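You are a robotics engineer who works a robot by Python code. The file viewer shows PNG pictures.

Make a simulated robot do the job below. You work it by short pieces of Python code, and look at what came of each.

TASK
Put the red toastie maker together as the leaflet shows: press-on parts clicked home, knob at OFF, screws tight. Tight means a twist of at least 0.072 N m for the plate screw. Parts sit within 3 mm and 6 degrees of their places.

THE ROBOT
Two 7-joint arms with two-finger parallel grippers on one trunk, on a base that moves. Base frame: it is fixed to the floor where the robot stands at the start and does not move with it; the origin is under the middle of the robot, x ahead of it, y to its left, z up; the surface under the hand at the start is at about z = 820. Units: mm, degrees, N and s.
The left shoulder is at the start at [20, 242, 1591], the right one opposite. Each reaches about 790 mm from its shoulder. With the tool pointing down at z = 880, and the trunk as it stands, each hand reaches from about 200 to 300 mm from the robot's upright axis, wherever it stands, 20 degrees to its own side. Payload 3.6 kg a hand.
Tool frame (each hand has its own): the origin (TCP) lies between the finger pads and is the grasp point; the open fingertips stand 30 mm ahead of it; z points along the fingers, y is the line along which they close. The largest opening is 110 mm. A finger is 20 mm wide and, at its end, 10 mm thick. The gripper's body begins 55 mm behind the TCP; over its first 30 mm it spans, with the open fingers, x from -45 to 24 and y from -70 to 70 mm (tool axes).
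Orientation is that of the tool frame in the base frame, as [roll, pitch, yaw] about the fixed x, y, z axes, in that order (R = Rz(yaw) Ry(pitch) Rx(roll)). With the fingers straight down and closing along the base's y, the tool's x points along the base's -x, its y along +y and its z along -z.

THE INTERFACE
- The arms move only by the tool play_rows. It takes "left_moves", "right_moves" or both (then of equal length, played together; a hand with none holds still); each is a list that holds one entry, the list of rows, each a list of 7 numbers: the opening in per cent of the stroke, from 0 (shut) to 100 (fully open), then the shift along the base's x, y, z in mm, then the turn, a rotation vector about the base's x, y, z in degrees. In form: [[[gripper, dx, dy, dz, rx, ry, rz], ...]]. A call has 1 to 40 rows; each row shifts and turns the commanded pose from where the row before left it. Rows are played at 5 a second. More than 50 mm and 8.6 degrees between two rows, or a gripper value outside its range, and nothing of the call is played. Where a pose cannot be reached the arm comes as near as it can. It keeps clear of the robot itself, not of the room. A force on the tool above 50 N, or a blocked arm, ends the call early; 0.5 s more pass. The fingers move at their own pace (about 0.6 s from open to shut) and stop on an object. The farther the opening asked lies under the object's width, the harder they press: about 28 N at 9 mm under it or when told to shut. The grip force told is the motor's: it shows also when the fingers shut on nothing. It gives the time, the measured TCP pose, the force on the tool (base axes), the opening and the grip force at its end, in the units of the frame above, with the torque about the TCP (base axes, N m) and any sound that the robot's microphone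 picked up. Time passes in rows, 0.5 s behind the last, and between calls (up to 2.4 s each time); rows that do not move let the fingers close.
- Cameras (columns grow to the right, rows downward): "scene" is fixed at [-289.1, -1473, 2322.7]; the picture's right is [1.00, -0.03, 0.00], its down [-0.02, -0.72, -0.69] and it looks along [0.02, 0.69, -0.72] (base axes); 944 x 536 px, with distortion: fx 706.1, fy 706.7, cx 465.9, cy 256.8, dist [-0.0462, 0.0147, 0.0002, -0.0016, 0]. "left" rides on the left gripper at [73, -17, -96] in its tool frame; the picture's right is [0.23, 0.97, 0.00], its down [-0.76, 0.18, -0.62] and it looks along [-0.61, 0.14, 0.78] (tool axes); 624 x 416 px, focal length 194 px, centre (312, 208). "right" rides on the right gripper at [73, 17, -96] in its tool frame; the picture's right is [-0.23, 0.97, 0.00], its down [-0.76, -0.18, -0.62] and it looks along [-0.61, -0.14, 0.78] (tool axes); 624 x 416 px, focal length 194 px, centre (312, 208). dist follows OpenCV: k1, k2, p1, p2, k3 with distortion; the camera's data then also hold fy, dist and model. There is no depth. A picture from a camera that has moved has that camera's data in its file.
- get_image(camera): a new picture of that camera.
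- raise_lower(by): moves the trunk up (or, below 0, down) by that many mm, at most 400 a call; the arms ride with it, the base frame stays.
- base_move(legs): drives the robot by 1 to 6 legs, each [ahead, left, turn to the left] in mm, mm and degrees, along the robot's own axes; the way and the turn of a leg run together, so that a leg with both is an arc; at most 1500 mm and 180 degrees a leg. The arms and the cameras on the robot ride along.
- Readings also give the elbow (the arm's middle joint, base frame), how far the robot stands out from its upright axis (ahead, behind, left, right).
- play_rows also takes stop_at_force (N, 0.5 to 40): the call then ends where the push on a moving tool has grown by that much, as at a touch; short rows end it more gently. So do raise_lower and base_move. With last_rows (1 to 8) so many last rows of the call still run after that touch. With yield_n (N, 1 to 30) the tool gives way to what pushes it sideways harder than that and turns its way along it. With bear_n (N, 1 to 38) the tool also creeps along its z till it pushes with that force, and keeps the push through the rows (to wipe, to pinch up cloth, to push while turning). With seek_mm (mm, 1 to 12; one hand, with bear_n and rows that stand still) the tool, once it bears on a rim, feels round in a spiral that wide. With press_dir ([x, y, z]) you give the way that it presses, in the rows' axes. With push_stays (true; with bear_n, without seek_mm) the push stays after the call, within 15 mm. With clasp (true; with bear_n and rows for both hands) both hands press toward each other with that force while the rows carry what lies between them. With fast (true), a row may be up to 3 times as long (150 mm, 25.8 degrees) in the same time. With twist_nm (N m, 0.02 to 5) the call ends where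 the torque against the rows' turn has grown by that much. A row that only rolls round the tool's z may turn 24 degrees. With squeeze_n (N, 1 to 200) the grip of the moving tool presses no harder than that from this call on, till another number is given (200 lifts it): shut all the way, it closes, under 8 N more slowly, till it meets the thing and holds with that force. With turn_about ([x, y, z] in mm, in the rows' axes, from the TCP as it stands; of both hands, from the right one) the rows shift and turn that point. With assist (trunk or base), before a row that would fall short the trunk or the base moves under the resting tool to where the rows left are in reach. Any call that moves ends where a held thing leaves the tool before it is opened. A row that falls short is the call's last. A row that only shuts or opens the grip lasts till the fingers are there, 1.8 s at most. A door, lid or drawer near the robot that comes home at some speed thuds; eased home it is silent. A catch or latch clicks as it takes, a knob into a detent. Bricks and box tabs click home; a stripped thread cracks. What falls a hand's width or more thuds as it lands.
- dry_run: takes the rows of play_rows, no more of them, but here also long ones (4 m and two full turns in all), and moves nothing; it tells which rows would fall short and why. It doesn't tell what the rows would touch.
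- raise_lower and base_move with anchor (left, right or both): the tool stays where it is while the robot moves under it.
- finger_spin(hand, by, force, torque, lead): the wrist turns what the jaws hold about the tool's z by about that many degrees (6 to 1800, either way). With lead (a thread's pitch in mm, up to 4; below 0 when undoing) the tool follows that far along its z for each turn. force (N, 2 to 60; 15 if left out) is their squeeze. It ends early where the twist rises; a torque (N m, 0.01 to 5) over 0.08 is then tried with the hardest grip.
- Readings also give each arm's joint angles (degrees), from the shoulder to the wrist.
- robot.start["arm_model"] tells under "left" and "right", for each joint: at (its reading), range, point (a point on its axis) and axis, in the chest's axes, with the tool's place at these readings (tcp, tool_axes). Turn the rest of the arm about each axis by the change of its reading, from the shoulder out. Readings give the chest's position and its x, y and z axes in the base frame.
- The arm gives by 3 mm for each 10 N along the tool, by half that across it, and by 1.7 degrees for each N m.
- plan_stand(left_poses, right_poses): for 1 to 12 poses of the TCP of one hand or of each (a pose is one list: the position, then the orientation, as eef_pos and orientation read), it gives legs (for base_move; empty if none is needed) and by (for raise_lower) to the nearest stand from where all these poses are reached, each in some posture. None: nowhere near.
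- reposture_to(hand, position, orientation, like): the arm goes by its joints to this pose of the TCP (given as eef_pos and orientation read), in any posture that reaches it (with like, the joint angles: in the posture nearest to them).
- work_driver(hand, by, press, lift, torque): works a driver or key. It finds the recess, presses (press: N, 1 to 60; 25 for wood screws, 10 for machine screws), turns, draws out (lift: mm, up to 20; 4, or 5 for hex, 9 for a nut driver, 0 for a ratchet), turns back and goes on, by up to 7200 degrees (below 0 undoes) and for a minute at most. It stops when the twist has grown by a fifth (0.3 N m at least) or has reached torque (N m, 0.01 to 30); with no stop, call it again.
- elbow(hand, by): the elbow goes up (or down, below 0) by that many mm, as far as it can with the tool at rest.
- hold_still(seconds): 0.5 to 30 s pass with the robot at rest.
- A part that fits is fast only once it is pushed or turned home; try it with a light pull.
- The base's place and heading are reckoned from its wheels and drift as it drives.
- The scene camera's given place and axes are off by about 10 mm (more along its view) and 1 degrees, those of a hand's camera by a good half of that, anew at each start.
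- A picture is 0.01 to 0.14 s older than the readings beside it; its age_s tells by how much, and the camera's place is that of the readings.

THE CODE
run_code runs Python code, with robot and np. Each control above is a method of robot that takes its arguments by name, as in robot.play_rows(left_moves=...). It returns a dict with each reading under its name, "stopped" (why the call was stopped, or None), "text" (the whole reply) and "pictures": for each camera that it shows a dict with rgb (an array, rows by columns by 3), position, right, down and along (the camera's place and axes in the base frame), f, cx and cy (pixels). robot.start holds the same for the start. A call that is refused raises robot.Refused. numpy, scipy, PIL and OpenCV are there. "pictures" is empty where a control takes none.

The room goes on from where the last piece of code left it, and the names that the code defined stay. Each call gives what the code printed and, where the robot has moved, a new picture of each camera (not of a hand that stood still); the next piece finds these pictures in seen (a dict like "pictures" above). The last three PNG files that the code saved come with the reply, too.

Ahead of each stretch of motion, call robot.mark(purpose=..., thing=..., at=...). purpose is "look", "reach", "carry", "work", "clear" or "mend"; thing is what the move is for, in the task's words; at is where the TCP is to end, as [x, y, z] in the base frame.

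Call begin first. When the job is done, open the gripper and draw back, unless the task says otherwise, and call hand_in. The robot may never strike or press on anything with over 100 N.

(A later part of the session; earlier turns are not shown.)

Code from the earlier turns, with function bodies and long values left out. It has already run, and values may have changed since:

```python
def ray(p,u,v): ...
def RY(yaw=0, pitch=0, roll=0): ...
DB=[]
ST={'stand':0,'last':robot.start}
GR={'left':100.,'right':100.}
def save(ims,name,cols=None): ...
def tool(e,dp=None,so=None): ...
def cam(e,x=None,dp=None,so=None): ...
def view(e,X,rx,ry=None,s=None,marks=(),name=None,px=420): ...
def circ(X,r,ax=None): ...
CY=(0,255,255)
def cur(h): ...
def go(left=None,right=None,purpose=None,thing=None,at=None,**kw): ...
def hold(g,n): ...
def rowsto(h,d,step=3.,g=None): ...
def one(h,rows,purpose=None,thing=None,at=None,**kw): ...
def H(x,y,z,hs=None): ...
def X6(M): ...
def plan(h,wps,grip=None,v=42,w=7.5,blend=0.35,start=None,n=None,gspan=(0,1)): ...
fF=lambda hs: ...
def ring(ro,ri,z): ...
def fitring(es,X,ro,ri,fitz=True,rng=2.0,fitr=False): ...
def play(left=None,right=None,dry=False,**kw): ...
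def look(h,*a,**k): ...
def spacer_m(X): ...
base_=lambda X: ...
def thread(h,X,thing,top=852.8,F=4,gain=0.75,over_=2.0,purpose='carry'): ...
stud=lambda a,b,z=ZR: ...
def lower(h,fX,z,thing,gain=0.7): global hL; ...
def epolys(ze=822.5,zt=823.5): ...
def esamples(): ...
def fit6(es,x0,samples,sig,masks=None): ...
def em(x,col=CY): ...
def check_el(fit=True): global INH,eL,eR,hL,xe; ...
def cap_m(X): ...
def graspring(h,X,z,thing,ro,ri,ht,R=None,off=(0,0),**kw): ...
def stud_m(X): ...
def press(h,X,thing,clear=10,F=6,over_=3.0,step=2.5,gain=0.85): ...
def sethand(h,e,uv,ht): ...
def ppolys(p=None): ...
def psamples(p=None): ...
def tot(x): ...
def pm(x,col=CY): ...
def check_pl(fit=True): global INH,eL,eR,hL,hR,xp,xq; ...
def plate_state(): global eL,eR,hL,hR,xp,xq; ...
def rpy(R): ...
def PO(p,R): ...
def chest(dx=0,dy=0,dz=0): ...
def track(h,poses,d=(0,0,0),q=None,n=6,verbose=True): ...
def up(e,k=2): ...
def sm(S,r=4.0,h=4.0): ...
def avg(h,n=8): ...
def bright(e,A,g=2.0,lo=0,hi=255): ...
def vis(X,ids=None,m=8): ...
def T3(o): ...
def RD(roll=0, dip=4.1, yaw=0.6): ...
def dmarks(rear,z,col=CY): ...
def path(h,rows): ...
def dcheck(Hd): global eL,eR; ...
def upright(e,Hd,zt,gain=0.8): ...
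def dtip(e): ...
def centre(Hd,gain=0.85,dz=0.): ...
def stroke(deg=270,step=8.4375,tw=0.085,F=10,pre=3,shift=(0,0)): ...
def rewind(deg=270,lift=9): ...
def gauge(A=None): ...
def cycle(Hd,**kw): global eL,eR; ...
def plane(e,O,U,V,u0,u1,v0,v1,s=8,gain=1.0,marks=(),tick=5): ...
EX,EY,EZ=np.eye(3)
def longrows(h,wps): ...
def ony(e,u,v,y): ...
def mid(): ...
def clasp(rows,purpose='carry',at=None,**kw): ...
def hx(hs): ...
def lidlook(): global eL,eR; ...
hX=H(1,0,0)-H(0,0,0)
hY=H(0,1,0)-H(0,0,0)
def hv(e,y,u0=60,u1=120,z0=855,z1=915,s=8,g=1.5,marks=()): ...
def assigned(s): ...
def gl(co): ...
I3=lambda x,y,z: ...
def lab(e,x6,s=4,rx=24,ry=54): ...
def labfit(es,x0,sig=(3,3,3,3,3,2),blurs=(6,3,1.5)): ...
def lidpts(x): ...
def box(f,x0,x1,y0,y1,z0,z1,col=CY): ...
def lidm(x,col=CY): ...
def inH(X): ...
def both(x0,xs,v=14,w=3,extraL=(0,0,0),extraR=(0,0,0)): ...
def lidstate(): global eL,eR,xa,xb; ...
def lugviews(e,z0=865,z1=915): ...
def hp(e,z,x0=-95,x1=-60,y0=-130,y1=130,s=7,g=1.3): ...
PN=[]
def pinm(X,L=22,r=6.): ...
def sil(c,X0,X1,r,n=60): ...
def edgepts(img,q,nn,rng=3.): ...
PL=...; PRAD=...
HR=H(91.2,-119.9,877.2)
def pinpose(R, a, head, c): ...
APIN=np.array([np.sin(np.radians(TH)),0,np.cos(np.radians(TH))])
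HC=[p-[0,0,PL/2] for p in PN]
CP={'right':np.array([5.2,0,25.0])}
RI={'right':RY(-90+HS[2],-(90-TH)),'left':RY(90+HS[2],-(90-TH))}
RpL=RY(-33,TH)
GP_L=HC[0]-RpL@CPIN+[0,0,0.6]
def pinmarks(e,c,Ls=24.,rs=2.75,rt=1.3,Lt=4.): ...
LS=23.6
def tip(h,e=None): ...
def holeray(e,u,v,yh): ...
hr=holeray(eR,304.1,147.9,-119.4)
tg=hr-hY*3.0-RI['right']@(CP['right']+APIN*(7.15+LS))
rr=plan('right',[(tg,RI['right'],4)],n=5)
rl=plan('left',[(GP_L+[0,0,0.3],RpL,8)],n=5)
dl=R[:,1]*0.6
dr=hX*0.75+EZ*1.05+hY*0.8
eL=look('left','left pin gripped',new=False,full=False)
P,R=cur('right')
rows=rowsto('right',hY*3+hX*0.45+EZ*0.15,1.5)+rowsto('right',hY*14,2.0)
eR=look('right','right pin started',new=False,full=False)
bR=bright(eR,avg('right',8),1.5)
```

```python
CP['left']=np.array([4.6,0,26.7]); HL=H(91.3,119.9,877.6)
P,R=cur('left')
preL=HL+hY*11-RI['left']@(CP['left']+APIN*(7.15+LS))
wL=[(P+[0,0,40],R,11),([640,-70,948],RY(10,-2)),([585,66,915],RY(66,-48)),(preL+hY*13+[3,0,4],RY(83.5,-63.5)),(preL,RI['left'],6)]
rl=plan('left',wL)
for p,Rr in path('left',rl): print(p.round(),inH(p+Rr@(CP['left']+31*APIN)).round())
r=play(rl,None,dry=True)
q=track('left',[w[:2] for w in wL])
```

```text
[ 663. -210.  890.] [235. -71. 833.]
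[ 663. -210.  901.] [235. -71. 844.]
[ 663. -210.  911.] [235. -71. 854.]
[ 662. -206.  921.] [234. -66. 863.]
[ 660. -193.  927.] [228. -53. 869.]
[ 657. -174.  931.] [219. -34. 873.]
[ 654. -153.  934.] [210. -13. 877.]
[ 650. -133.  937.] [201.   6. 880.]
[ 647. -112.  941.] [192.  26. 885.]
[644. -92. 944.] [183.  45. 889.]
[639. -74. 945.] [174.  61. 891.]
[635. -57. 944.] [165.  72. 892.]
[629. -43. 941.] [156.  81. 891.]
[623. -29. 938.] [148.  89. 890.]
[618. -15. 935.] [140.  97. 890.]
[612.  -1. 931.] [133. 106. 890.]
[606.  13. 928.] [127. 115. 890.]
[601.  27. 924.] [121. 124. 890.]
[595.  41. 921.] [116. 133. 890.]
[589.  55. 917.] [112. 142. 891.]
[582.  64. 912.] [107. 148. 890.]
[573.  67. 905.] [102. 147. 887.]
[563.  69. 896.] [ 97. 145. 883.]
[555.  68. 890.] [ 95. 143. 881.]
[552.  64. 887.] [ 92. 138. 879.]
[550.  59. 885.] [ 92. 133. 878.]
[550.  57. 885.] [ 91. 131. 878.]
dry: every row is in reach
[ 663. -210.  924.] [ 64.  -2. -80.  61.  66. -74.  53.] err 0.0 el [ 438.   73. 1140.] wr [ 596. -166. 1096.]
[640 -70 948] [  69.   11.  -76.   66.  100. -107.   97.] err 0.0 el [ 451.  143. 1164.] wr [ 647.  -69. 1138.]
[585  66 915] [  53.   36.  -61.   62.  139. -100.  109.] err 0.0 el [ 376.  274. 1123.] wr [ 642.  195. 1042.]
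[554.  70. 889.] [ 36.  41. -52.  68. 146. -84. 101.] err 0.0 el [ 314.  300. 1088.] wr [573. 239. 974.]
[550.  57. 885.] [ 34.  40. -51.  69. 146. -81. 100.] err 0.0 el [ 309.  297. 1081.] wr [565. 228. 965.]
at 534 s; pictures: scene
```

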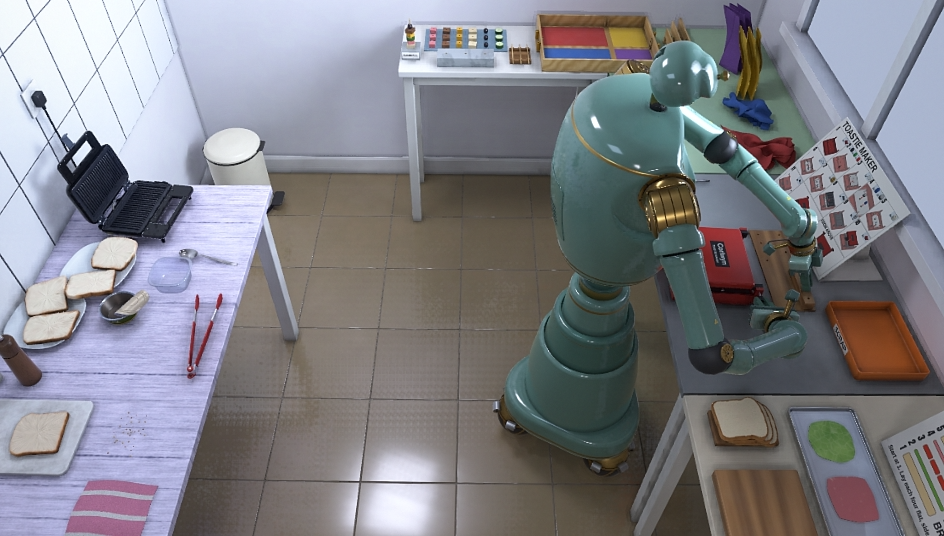

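```python
r=one('left',rl,'carry','hinge pin',preL)
eL=look('left','pin before left ear'); print(inH(tip('left')))
bL=bright(eL,avg('left',8),1.5)
P,R=tool(eL); Xm=P+R@(CP['left']+APIN*20)
save([view(bL,Xm,36,px=720),view(bL,Xm,36,px=720,marks=pinmarks(eL,CP['left'],LS)+[(circ(HL,2.9,np.array([hX,EZ])),CY)])],'a.png')
save([plane(bL,H(0,119.9,0),hX,EZ,70,112,852,896,16,1.0,marks=[(91.3,877.6,2.9)],tick=2.5),plane(bL,H(0,0,887.3),hX,hY,70,112,86,130,16,1.0,tick=2.5)],'b.png')
```

```text
dry: every row is in reach
t 539.4 stopped: None
  left [551.6, 57.9, 884.4] [-180.0, -65.0, -95.4] F [0.3, 0.4, -0.3] T [-0.02, 0.01, 0.02] w 13.0 g 28.4 q [33.5, 39.8, -49.0, 68.6, 145.0, -83.1, 101.0] el [307.2, 294.4, 1079.7]
  > left joints allow a turn about the tool's z of: [310.0, -80.0]
  base [120.3, -132.2, -0.1] chest [145.6, -129.3, 1291.3]
#212 left matched 50 err 0.64 new 0 P [550.77  57.17 885.04] rot [-0.01 64.91 84.41] dp [-1.08  0.17  0.19  0.09  0.04 -0.13] so [ 1.58 -0.95 -0.02  0.05]
[ 92.19530276 131.52530163 877.83407091]
at 539 s; pictures: scene, left, a.png, b.png
```

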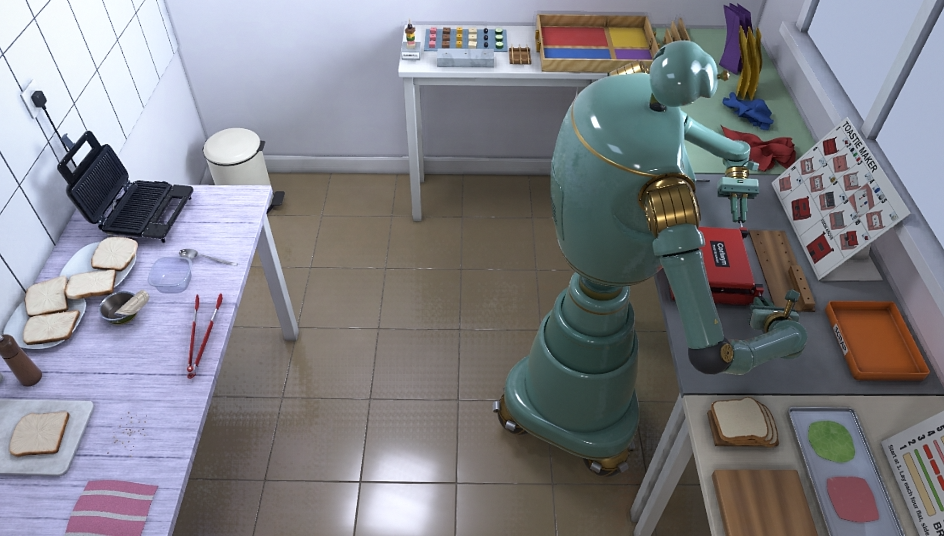

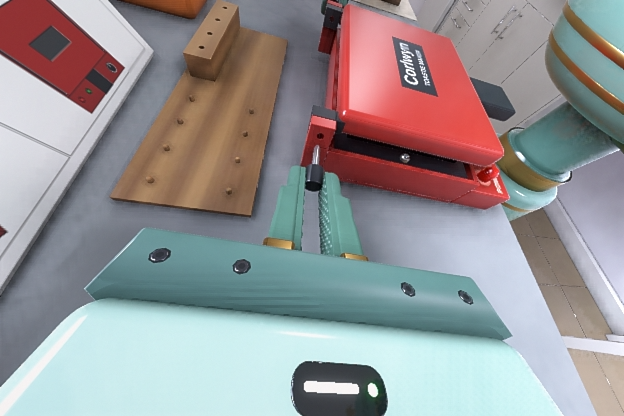

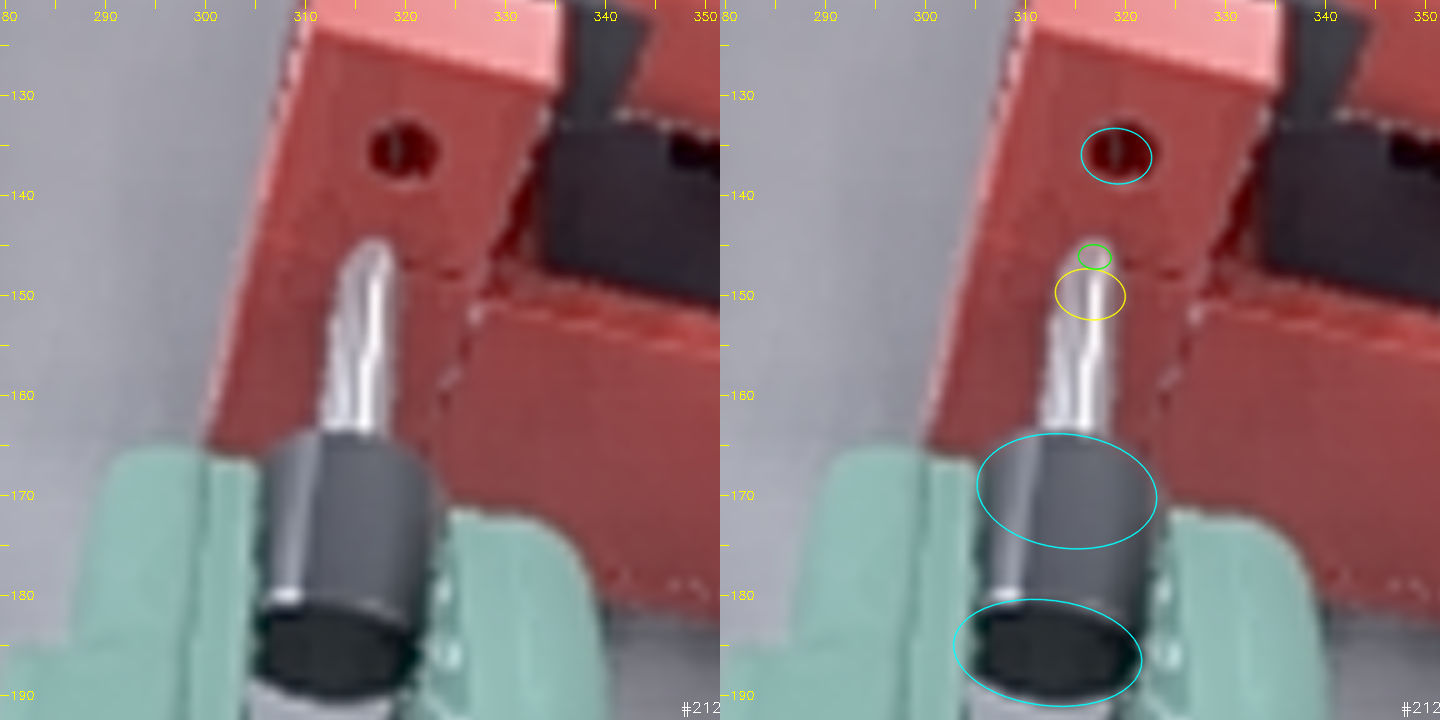

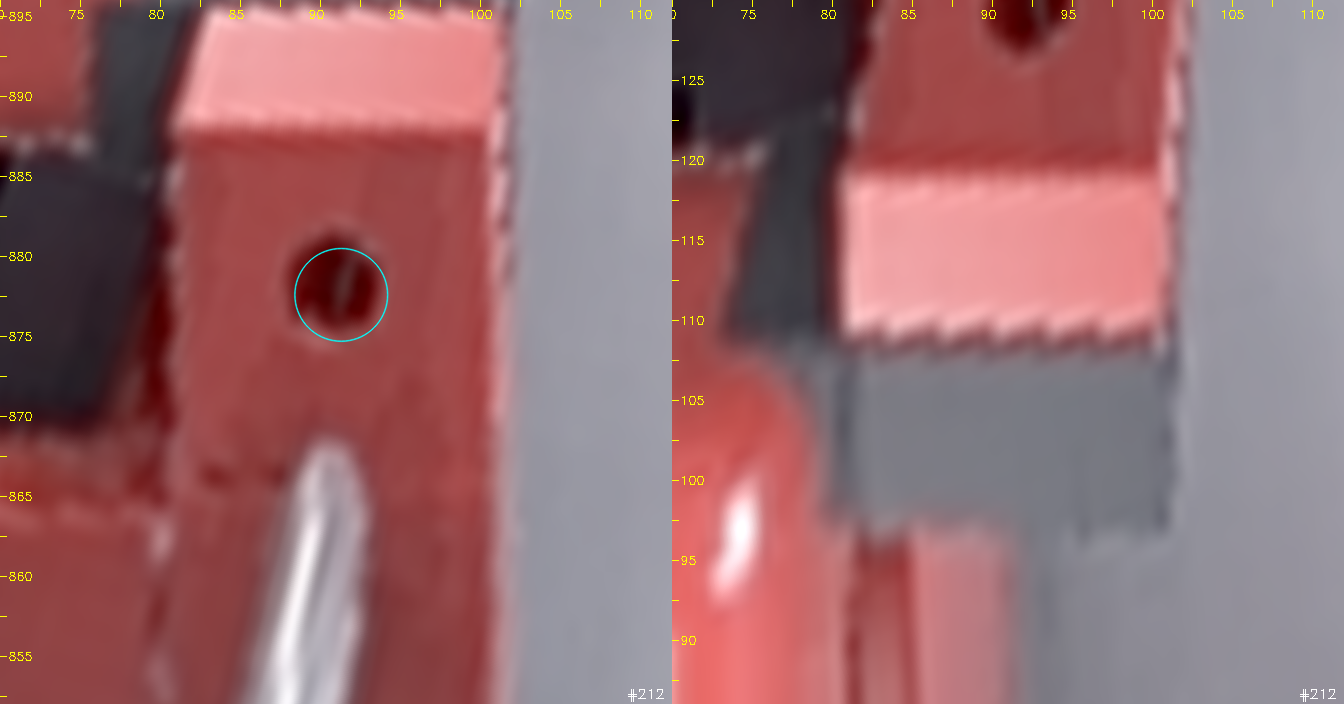

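```python
CP['left']=np.array([4.9,-0.25,26.8])
hl=holeray(eL,319.9,135.5,119.7); print(inH(hl),inH(tip('left')))
P,R=cur('left'); d=hl+hY*1.8-tip('left')
rl=plan('left',[(P+d,R,3)],n=4)
r=one('left',rl,'work','hinge pin',P+d,stop_at_force=3)
eL=look('left','pin at left ear',new=False,full=False); print(inH(tip('left')))
bL=bright(eL,avg('left',8),1.5)
save([view(bL,HL+hY*6,30,px=720),view(bL,HL+hY*6,30,px=720,marks=pinmarks(eL,CP['left'],LS)+[(circ(hl,2.9,np.array([hX,EZ])),CY)])],'a.png')
```

```text
[ 90.84374348 119.7        878.26965151] [ 92.44416693 131.30623669 878.06336806]
dry: every row is in reach
t 540.5 stopped: None
  left [547.1, 48.8, 884.4] [179.9, -65.0, -95.5] F [0.2, -0.8, 0.2] T [-0.01, 0.02, -0.02] w 13.0 g 28.1 q [33.2, 39.4, -49.3, 70.1, 143.7, -81.4, 101.4] el [309.6, 292.2, 1076.3]
  > left joints allow a turn about the tool's z of: [310.0, -80.0]
  base [120.3, -132.2, -0.1] chest [145.5, -129.3, 1291.3]
#213 left matched 54 err 0.59 new 0 P [548.42  46.96 884.63] rot [-0.02 64.91 84.31] dp [-0.04 -0.57 -0.03  0.07  0.02 -0.06] so [ 1.58 -0.95 -0.02  0.05]
[ 90.96319547 120.92856362 877.6539296 ]
at 541 s; pictures: scene, left, a.png
```

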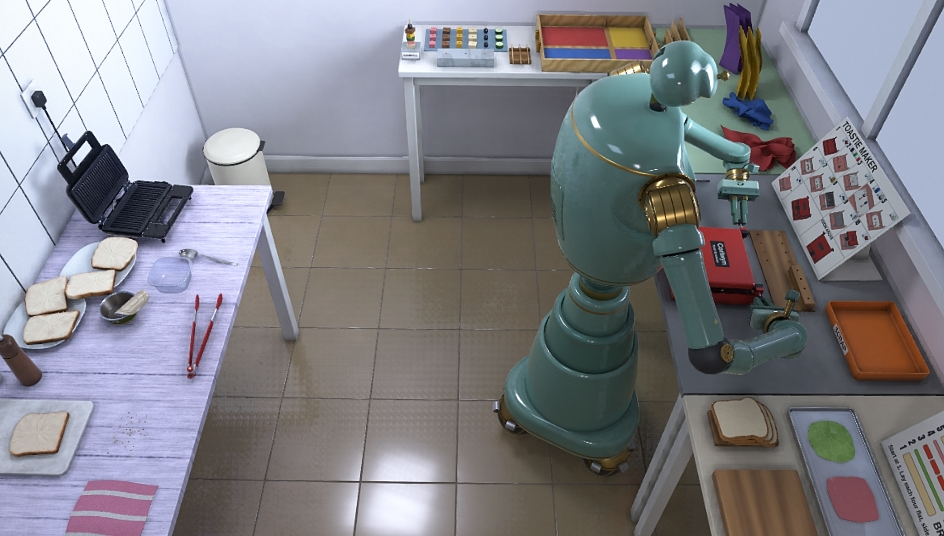

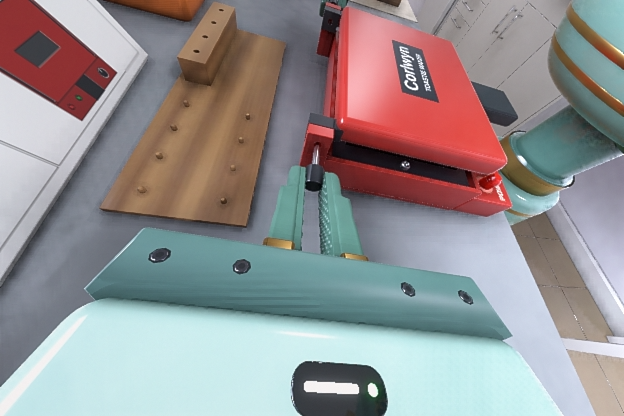

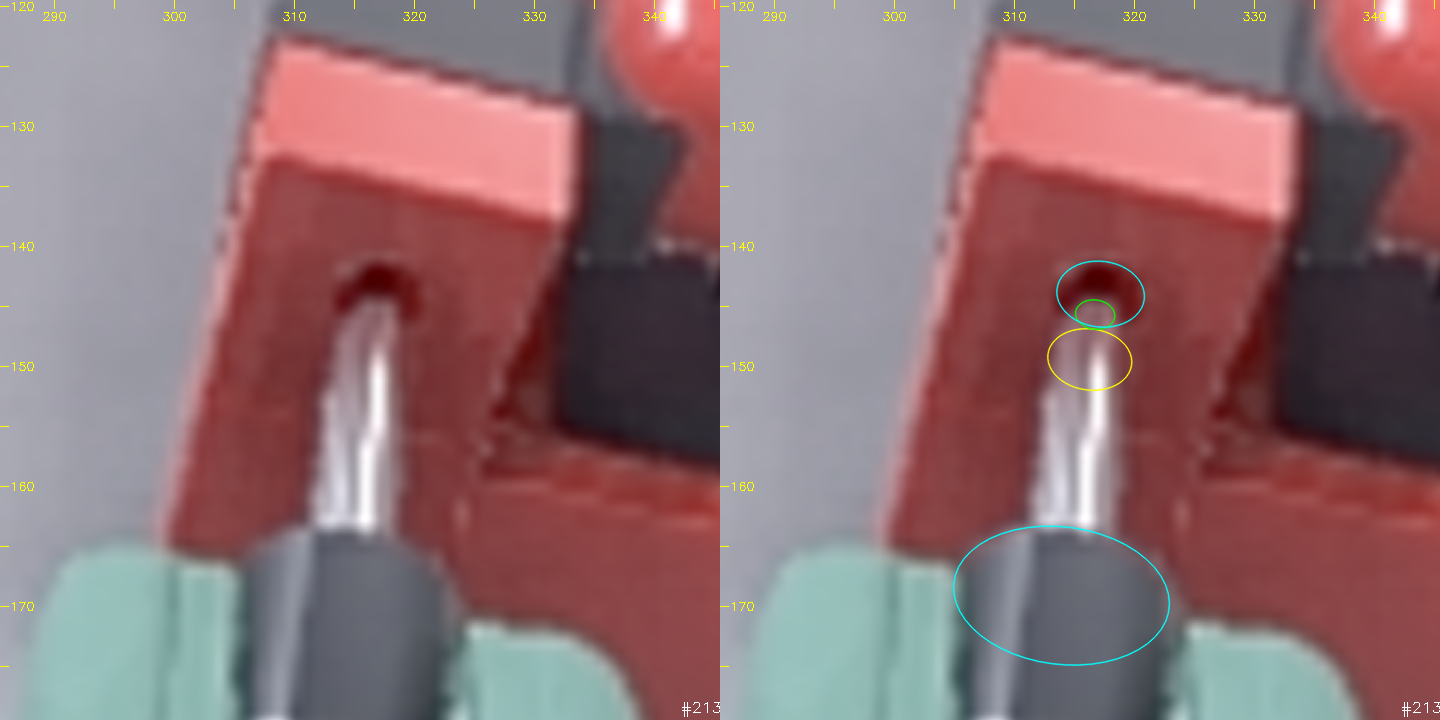

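```python
def rw(d,n,g=0.): return [[float(g)]+[float(a) for a in np.array(d)/n]+[0.,0.,0.]]*n
rl=rw(-hY*3.5+EZ*0.55,2)+rw(-hY*3.8,2)+rw(-hY*11.9,7)
rr=rw(hX*0.7,2)+hold(0,2)+rw(hY*11.9+hX*0.3,7)
r=go(rl,rr,'work','hinge pins',cur('left')[0]-hY*19,stop_at_force=4.5)
def pinviews(tag=''):
    global eL,eR,bL,bR
    eL=look('left',tag,new=False,full=False); eR=look('right',tag,new=False,full=False)
    print('tips',inH(tip('left')).round(2),inH(tip('right')).round(2))
    bL=bright(eL,avg('left',6),1.5); bR=bright(eR,avg('right',6),1.5)
    save([view(bL,HL-hY*3,40,px=720),view(bR,HR+hY*3,40,px=720)],'a.png')
pinviews('pins going in')
```

```text
dry: every row is in reach
t 543.2 stopped: None
  left [544.5, 29.8, 884.8] [180.0, -65.0, -95.3] F [2.3, 0.7, -0.7] T [0.01, 0.0, 0.16] w 13.0 g 28.0 q [32.6, 38.6, -49.8, 72.7, 141.1, -77.9, 102.5] el [308.8, 287.4, 1073.4]
  right [516.2, -286.1, 884.3] [-179.6, -65.4, 83.9] F [1.1, 0.4, 0.5] T [0.02, 0.02, -0.08] w 12.6 g 28.6 q [21.1, 43.8, -45.1, 87.3, 132.8, -59.8, 103.6] el [257.8, -574.0, 1067.1]
  > left joints allow a turn about the tool's z of: [300.0, -80.0]
  > right joints allow a turn about the tool's z of: [90.0, -300.0]
  base [120.3, -132.2, -0.1] chest [146.5, -129.7, 1292.2]
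#214 left matched 47 err 0.64 new 0 P [545.82  27.83 884.91] rot [-0.14 64.95 84.54] dp [-0.18 -0.77 -0.6   0.04 -0.01 -0.06] so [ 1.58 -0.95 -0.02  0.05]
#215 right matched 43 err 0.62 new 0 P [ 517.62 -285.48  883.75] rot [ -0.3   65.34 -95.94] dp [ 0.17  0.49 -0.11 -0.03  0.01 -0.01] so [ 1.58 -0.95 -0.02  0.05]
tips [ 90.47 101.64 877.97] [  91.31 -100.57  877.89]
at 543 s; pictures: scene, right, left, a.png
```

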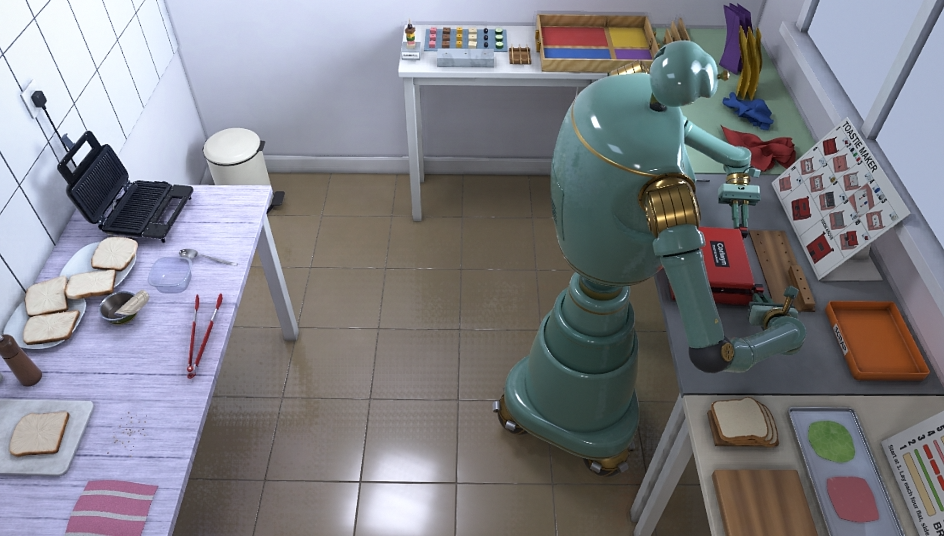

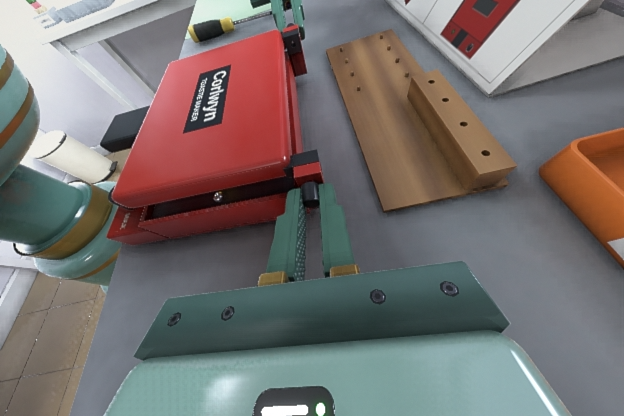

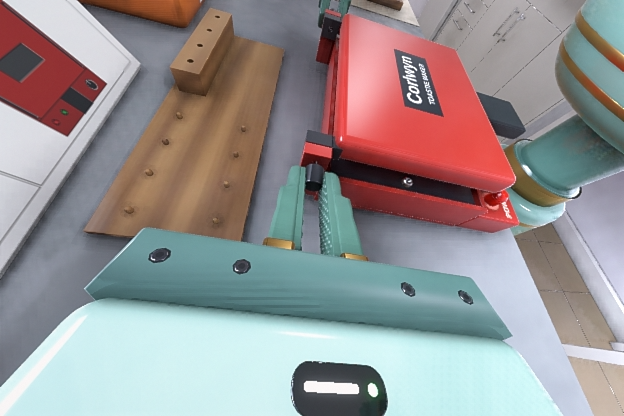

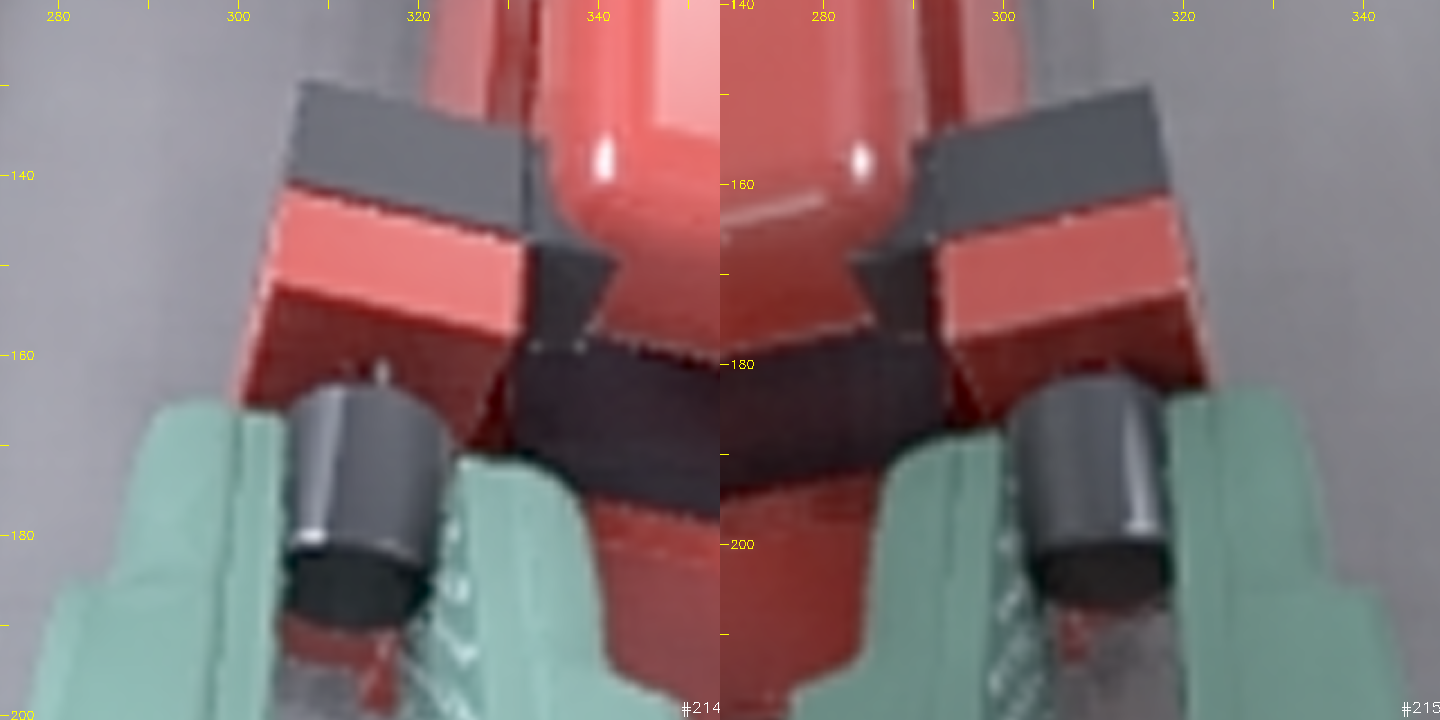

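```python
rl=rw(-hY*4+hX*0.6,2)+rw(-hY*7,7)
rr=rw(hY*3+hX*0.3,2)+rw(hY*7,7)
r=go(rl,rr,'work','hinge pins',cur('left')[0]-hY*6,stop_at_force=18)
pinviews('pins pressed')
```

```text
dry: every row is in reach
t 545.3 stopped: None
  left [544.4, 23.1, 886.4] [179.9, -64.7, -95.1] F [1.9, 11.0, -1.6] T [0.07, -0.03, 0.05] w 13.0 g 28.3 q [32.7, 38.3, -50.2, 73.4, 139.9, -76.8, 103.1] el [305.4, 288.0, 1071.1]
  right [517.2, -280.7, 884.6] [-179.4, -65.0, 84.2] F [-4.3, -9.7, -0.8] T [-0.05, 0.05, 0.11] w 12.6 g 28.2 q [22.0, 43.4, -45.8, 87.1, 132.0, -59.8, 104.6] el [257.9, -572.3, 1067.6]
  > left joints allow a turn about the tool's z of: [300.0, -80.0]
  > right joints allow a turn about the tool's z of: [90.0, -300.0]
  base [120.2, -132.2, -0.1] chest [145.9, -129.8, 1291.3]
#216 left matched 48 err 0.72 new 0 P [544.88  22.42 885.05] rot [-0.13 64.6  84.68] dp [-0.69 -0.13 -0.38  0.05  0.   -0.11] so [ 1.58 -0.95 -0.02  0.05]
#217 right matched 42 err 0.76 new 0 P [ 519.33 -281.21  884.11] rot [ -0.55  64.92 -95.87] dp [ 0.82 -0.38 -0.22 -0.03  0.   -0.08] so [ 1.58 -0.95 -0.02  0.05]
tips [ 90.16  96.2  877.77] [ 92.32 -96.2  877.86]
at 545 s; pictures: scene, right, left, a.png
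```

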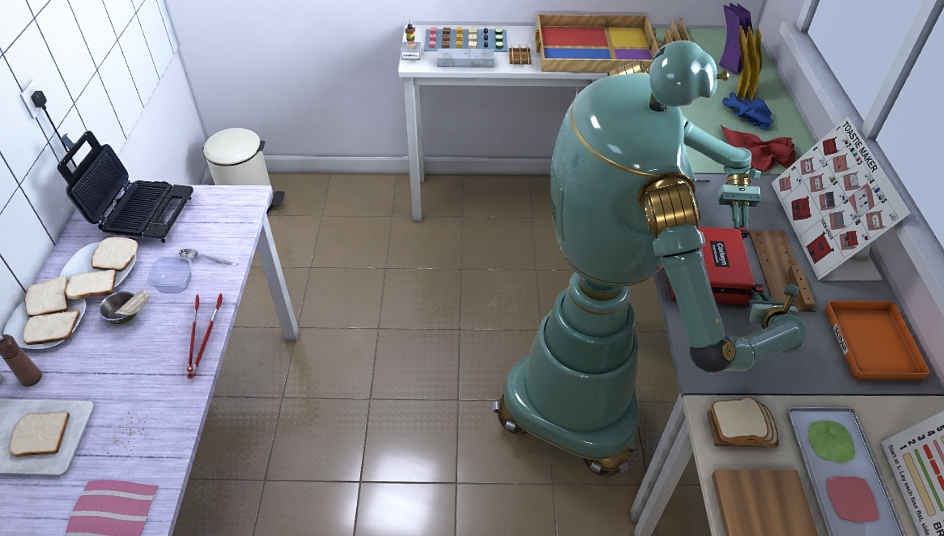

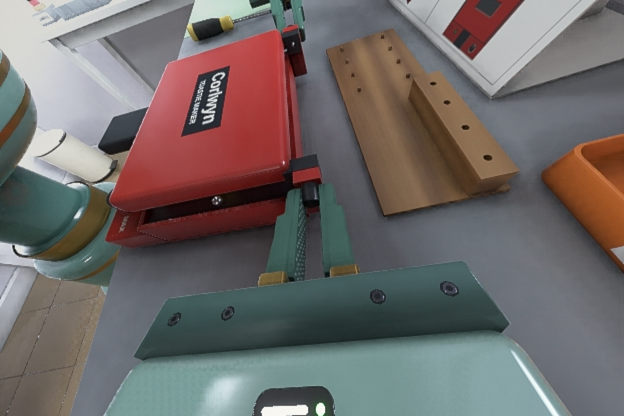

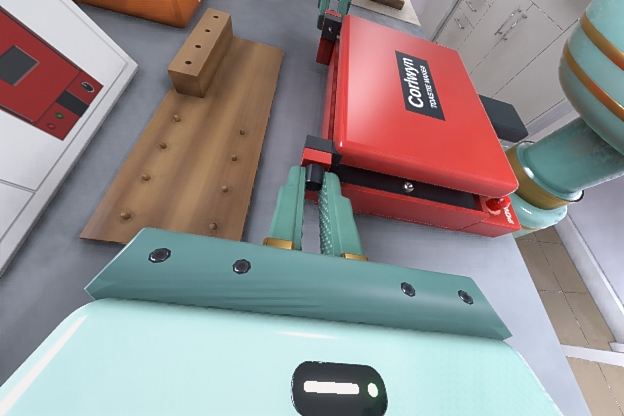

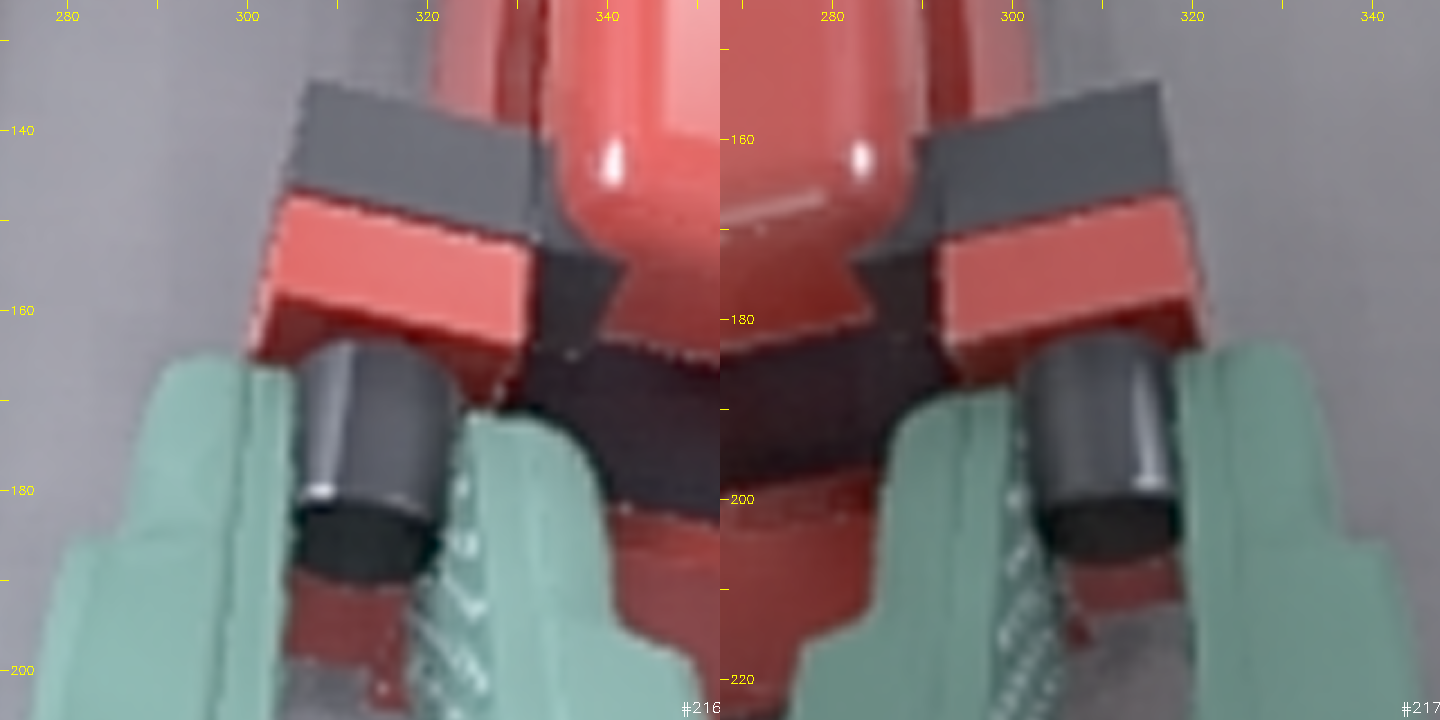

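```python
rl=rw(-hY*5,6); rr=rw(hY*5-hX*1.0,6)
r=go(rl+hold(0,2),rr+hold(0,2),'work','hinge pins',cur('left')[0]-hY*1,stop_at_force=15)
pinviews('pins pressed harder')
```

```text
dry: every row is in reach
t 547.0 stopped: None
  left [543.5, 20.9, 885.5] [179.9, -64.3, -95.1] F [0.5, 20.9, -0.3] T [0.14, -0.06, -0.06] w 13.0 g 28.4 q [32.7, 38.4, -50.3, 73.7, 139.5, -76.6, 103.5] el [305.6, 287.9, 1073.0]
  right [517.0, -280.5, 884.8] [-179.6, -64.6, 84.0] F [-1.6, -20.5, -1.3] T [-0.12, 0.02, 0.1] w 12.6 g 27.3 q [21.9, 43.6, -45.9, 87.7, 131.2, -59.0, 104.9] el [257.0, -572.3, 1068.7]
  > left_mean force: [0.42, 20.71, -0.82]
  > right_mean force: [-1.59, -21.45, -0.04]
  > left joints allow a turn about the tool's z of: [300.0, -80.0]
  > right joints allow a turn about the tool's z of: [90.0, -300.0]
  base [120.2, -132.2, -0.1] chest [146.0, -130.0, 1291.2]
#218 left matched 47 err 0.64 new 0 P [545.28  21.54 885.11] rot [ 0.12 64.24 84.91] dp [ 0.12  0.94 -0.77  0.06 -0.01 -0.03] so [ 1.58 -0.95 -0.02  0.05]
#219 right matched 48 err 0.71 new 0 P [ 519.09 -280.96  884.35] rot [ -0.26  64.63 -95.91] dp [ 0.96 -0.18  0.26  0.03 -0.02 -0.09] so [ 1.58 -0.95 -0.02  0.05]
tips [ 90.64  95.41 877.47] [ 92.36 -96.01 877.82]
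at 547 s; pictures: scene, a.png
```

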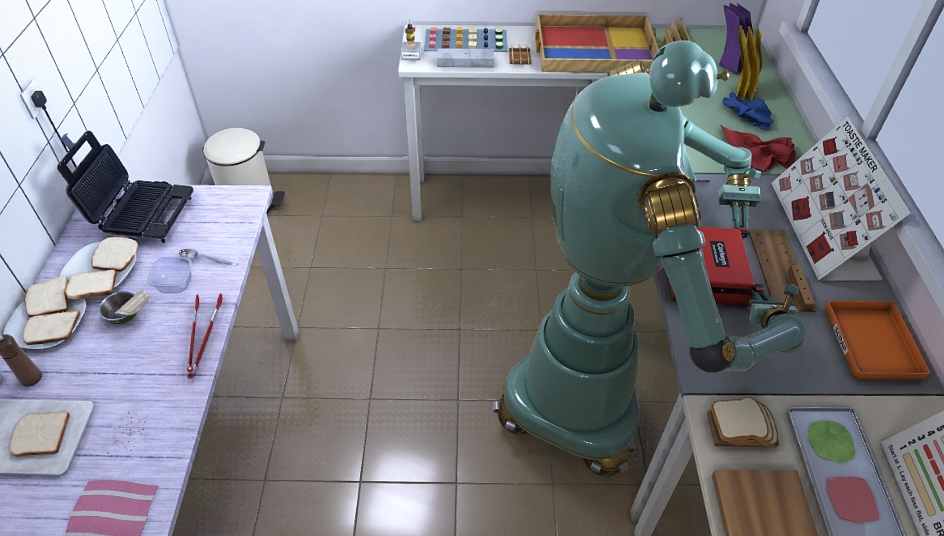

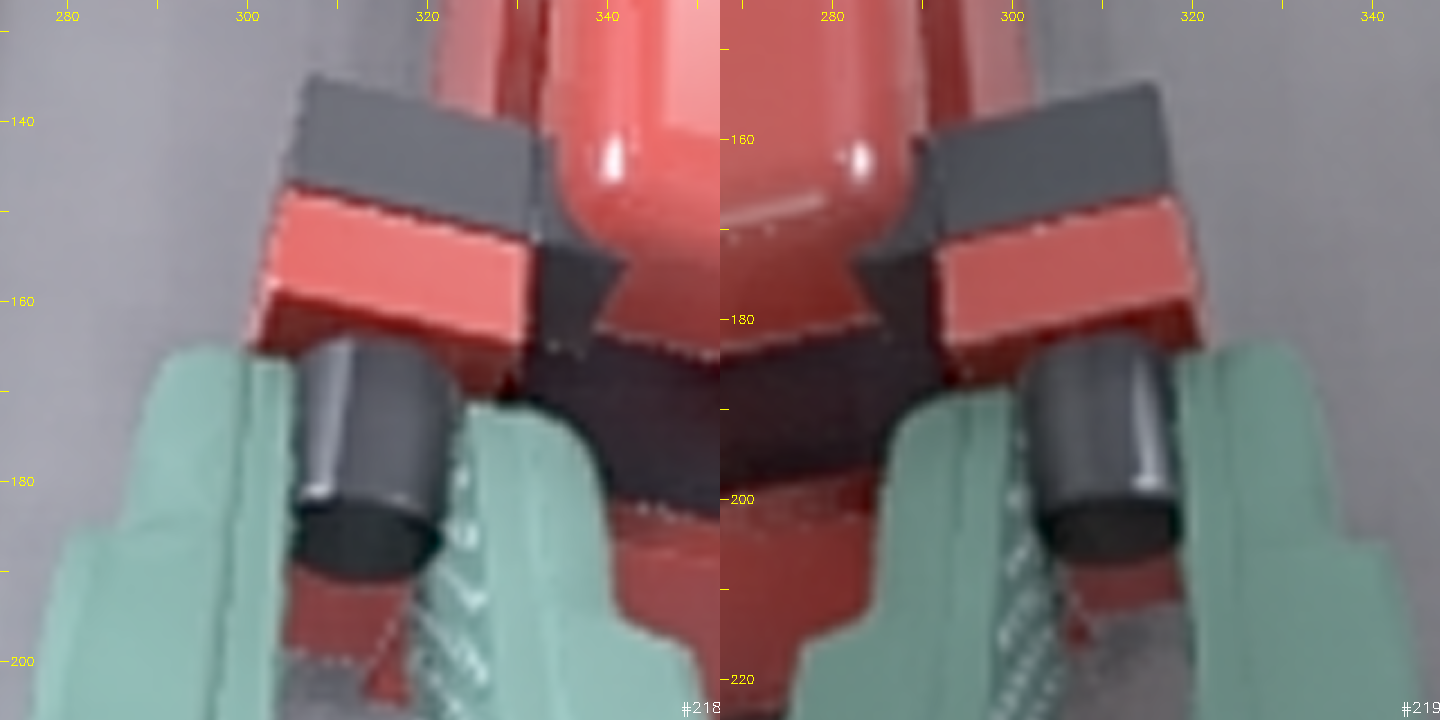

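```python
print(ST.keys())
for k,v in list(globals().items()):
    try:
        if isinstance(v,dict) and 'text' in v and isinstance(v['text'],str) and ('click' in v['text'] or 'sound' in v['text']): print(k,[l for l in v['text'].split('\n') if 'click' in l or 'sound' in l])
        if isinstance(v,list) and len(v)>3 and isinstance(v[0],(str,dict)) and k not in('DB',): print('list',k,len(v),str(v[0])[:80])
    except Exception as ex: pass
print(DB[50].keys()); print([(d['id'],d['tag']) for d in DB if d['id']<112])
def prof(b,h):
    s=1 if h=='left' else -1
    return plane(b,H(91.2,0,0),hY*s,EZ,92,140,865,900,15,1.0,tick=2.5)
save([plane(bL,H(0,0,887.9),hX,hY,72,112,92,146,14,1.0,tick=2.5),plane(bR,H(0,0,887.9),hX,hY,72,112,-146,-92,14,1.0,tick=2.5)],'a.png')
save([view(bL,HR,22,px=700),view(bR,HL,22,px=700)],'b.png')
```

```text
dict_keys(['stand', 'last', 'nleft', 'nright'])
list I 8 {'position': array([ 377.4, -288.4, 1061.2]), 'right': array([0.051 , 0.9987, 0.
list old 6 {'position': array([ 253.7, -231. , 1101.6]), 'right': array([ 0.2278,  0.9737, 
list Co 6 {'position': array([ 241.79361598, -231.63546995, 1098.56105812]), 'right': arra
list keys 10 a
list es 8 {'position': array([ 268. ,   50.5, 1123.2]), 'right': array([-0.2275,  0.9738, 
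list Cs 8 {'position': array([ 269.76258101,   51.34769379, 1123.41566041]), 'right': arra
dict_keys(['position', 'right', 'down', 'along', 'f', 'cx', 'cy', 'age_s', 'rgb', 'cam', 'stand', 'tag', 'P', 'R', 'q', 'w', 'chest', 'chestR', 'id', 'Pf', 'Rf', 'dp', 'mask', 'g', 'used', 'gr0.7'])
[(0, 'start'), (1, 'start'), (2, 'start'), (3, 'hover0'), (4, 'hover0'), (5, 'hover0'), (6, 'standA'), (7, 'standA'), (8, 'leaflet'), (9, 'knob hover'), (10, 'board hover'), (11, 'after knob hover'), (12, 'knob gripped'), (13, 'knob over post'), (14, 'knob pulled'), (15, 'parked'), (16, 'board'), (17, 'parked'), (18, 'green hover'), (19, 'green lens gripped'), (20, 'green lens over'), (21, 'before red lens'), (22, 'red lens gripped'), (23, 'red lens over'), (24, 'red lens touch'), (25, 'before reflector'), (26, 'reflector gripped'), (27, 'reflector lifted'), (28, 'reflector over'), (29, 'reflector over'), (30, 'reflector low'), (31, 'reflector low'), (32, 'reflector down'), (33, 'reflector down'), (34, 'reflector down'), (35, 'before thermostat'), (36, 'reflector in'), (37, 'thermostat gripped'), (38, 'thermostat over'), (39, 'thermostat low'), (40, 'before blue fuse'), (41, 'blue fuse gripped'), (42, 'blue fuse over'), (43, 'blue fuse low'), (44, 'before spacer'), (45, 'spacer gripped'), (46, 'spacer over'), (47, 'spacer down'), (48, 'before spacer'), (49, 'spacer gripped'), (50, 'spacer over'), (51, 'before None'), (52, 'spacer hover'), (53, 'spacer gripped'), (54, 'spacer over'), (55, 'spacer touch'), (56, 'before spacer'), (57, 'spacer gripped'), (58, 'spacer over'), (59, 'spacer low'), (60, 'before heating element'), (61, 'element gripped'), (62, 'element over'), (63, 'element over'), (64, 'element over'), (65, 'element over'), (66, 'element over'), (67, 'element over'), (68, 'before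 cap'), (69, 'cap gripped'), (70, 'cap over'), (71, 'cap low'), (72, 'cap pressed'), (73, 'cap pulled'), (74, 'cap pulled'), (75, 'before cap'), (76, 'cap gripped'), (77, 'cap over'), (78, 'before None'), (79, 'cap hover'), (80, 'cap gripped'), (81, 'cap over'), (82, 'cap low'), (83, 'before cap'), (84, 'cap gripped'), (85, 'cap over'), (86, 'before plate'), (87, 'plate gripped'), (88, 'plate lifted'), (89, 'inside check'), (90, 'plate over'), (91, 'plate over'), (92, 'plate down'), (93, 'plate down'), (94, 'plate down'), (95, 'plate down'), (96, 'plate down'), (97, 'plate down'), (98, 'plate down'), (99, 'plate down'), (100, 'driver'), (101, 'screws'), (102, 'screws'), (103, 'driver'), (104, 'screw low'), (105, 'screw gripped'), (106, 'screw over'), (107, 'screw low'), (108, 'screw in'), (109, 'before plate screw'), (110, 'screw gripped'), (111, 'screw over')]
at 547 s; pictures: a.png, b.png
```

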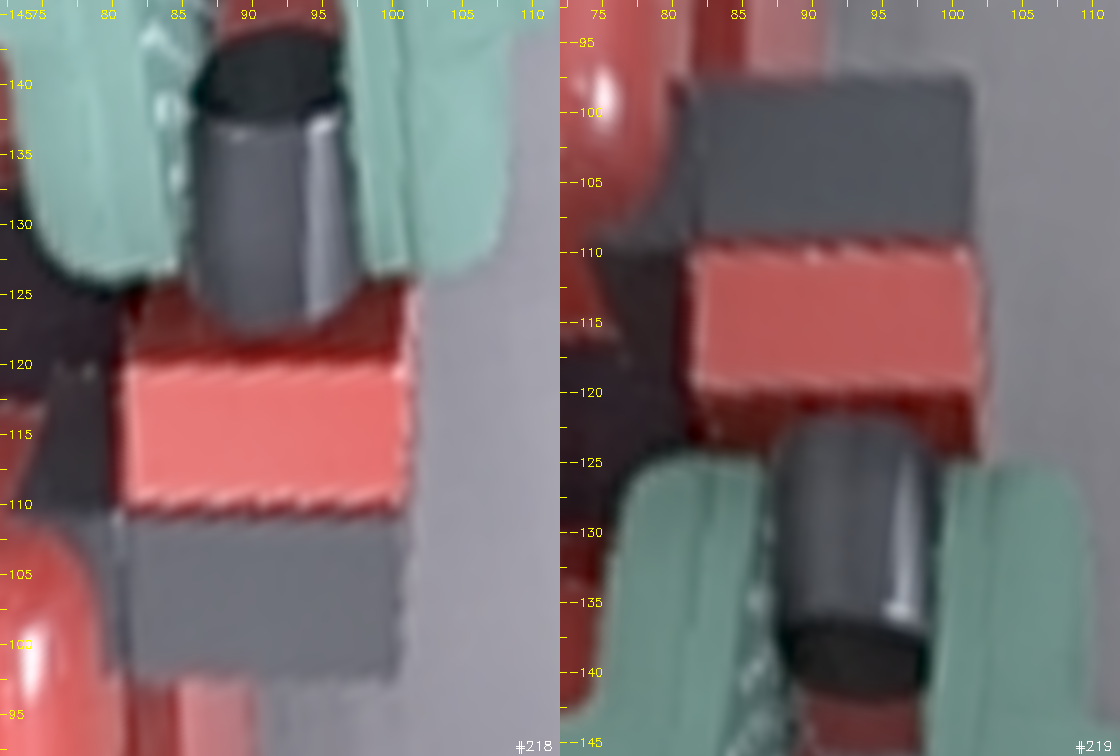

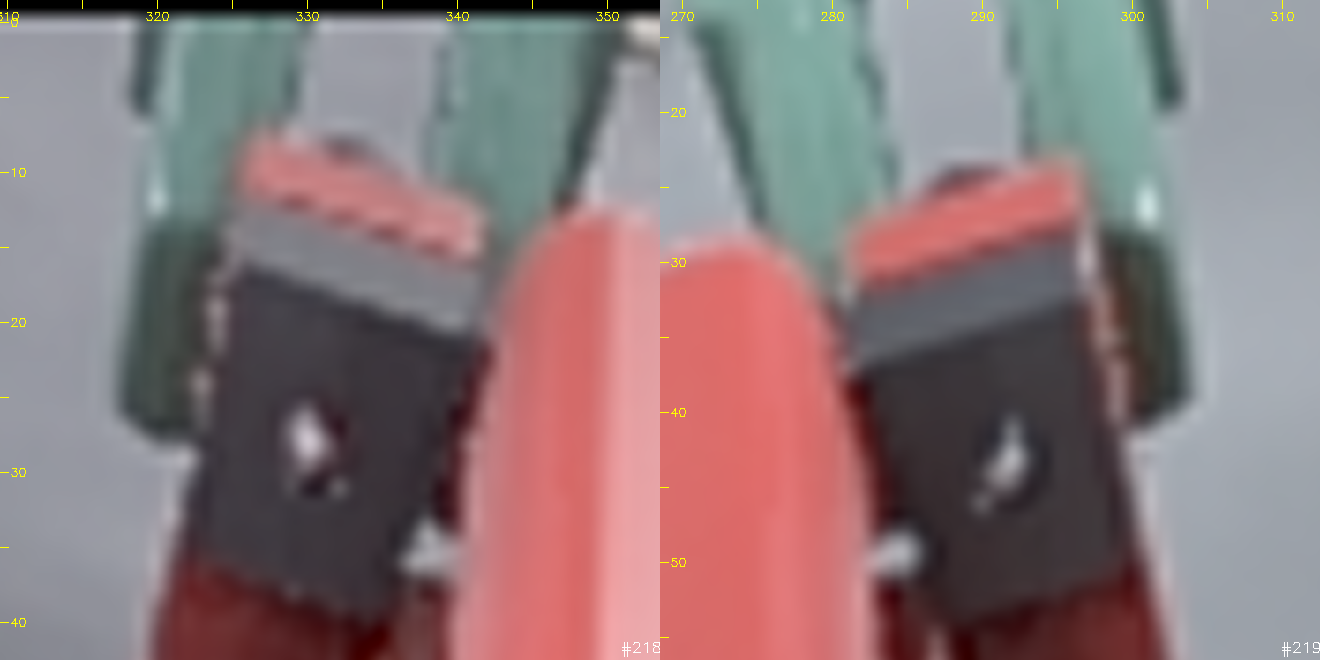

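```python
rl=rw(hY*9,3)+rw(hY*3,3)+hold(0,3); rr=rw(-hY*9+hX*0.3,3)+rw(-hY*3,3)+hold(0,3)
r=go(rl,rr,'work','hinge pins',cur('left')[0]+hY*1)
pinviews('pins pulled')
```

```text
dry: every row is in reach
t 548.9 stopped: None
  left [543.9, 25.6, 885.6] [-180.0, -65.0, -95.2] F [2.6, -1.8, 0.1] T [0.01, -0.01, 0.12] w 13.0 g 27.8 q [32.5, 38.3, -49.9, 73.1, 140.5, -77.2, 102.7] el [305.3, 286.4, 1072.3]
  right [516.8, -282.5, 885.2] [-179.5, -65.3, 83.9] F [-0.2, 0.3, -0.3] T [-0.04, 0.0, 0.0] w 12.6 g 28.2 q [21.4, 43.7, -45.3, 87.3, 132.5, -59.7, 103.9] el [256.9, -572.2, 1069.2]
  > left_mean force: [2.54, -1.52, -0.26]
  > right_mean force: [0.01, -0.02, -0.39]
  > left joints allow a turn about the tool's z of: [300.0, -80.0]
  > right joints allow a turn about the tool's z of: [90.0, -300.0]
  base [120.3, -132.2, -0.1] chest [145.6, -128.7, 1292.0]
#220 left matched 49 err 0.75 new 0 P [545.36  23.45 884.69] rot [-0.05 64.95 84.76] dp [ 0.   -0.91 -0.27  0.03 -0.03 -0.04] so [ 1.58 -0.95 -0.02  0.05]
#221 right matched 45 err 0.56 new 0 P [ 518.05 -283.83  884.07] rot [ -0.4   65.24 -95.96] dp [ 0.68 -0.55 -0.55 -0.01 -0.   -0.06] so [ 1.58 -0.95 -0.02  0.05]
tips [ 90.56  97.23 877.75] [ 91.52 -98.89 878.13]
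at 549 s; pictures: scene, a.png
```

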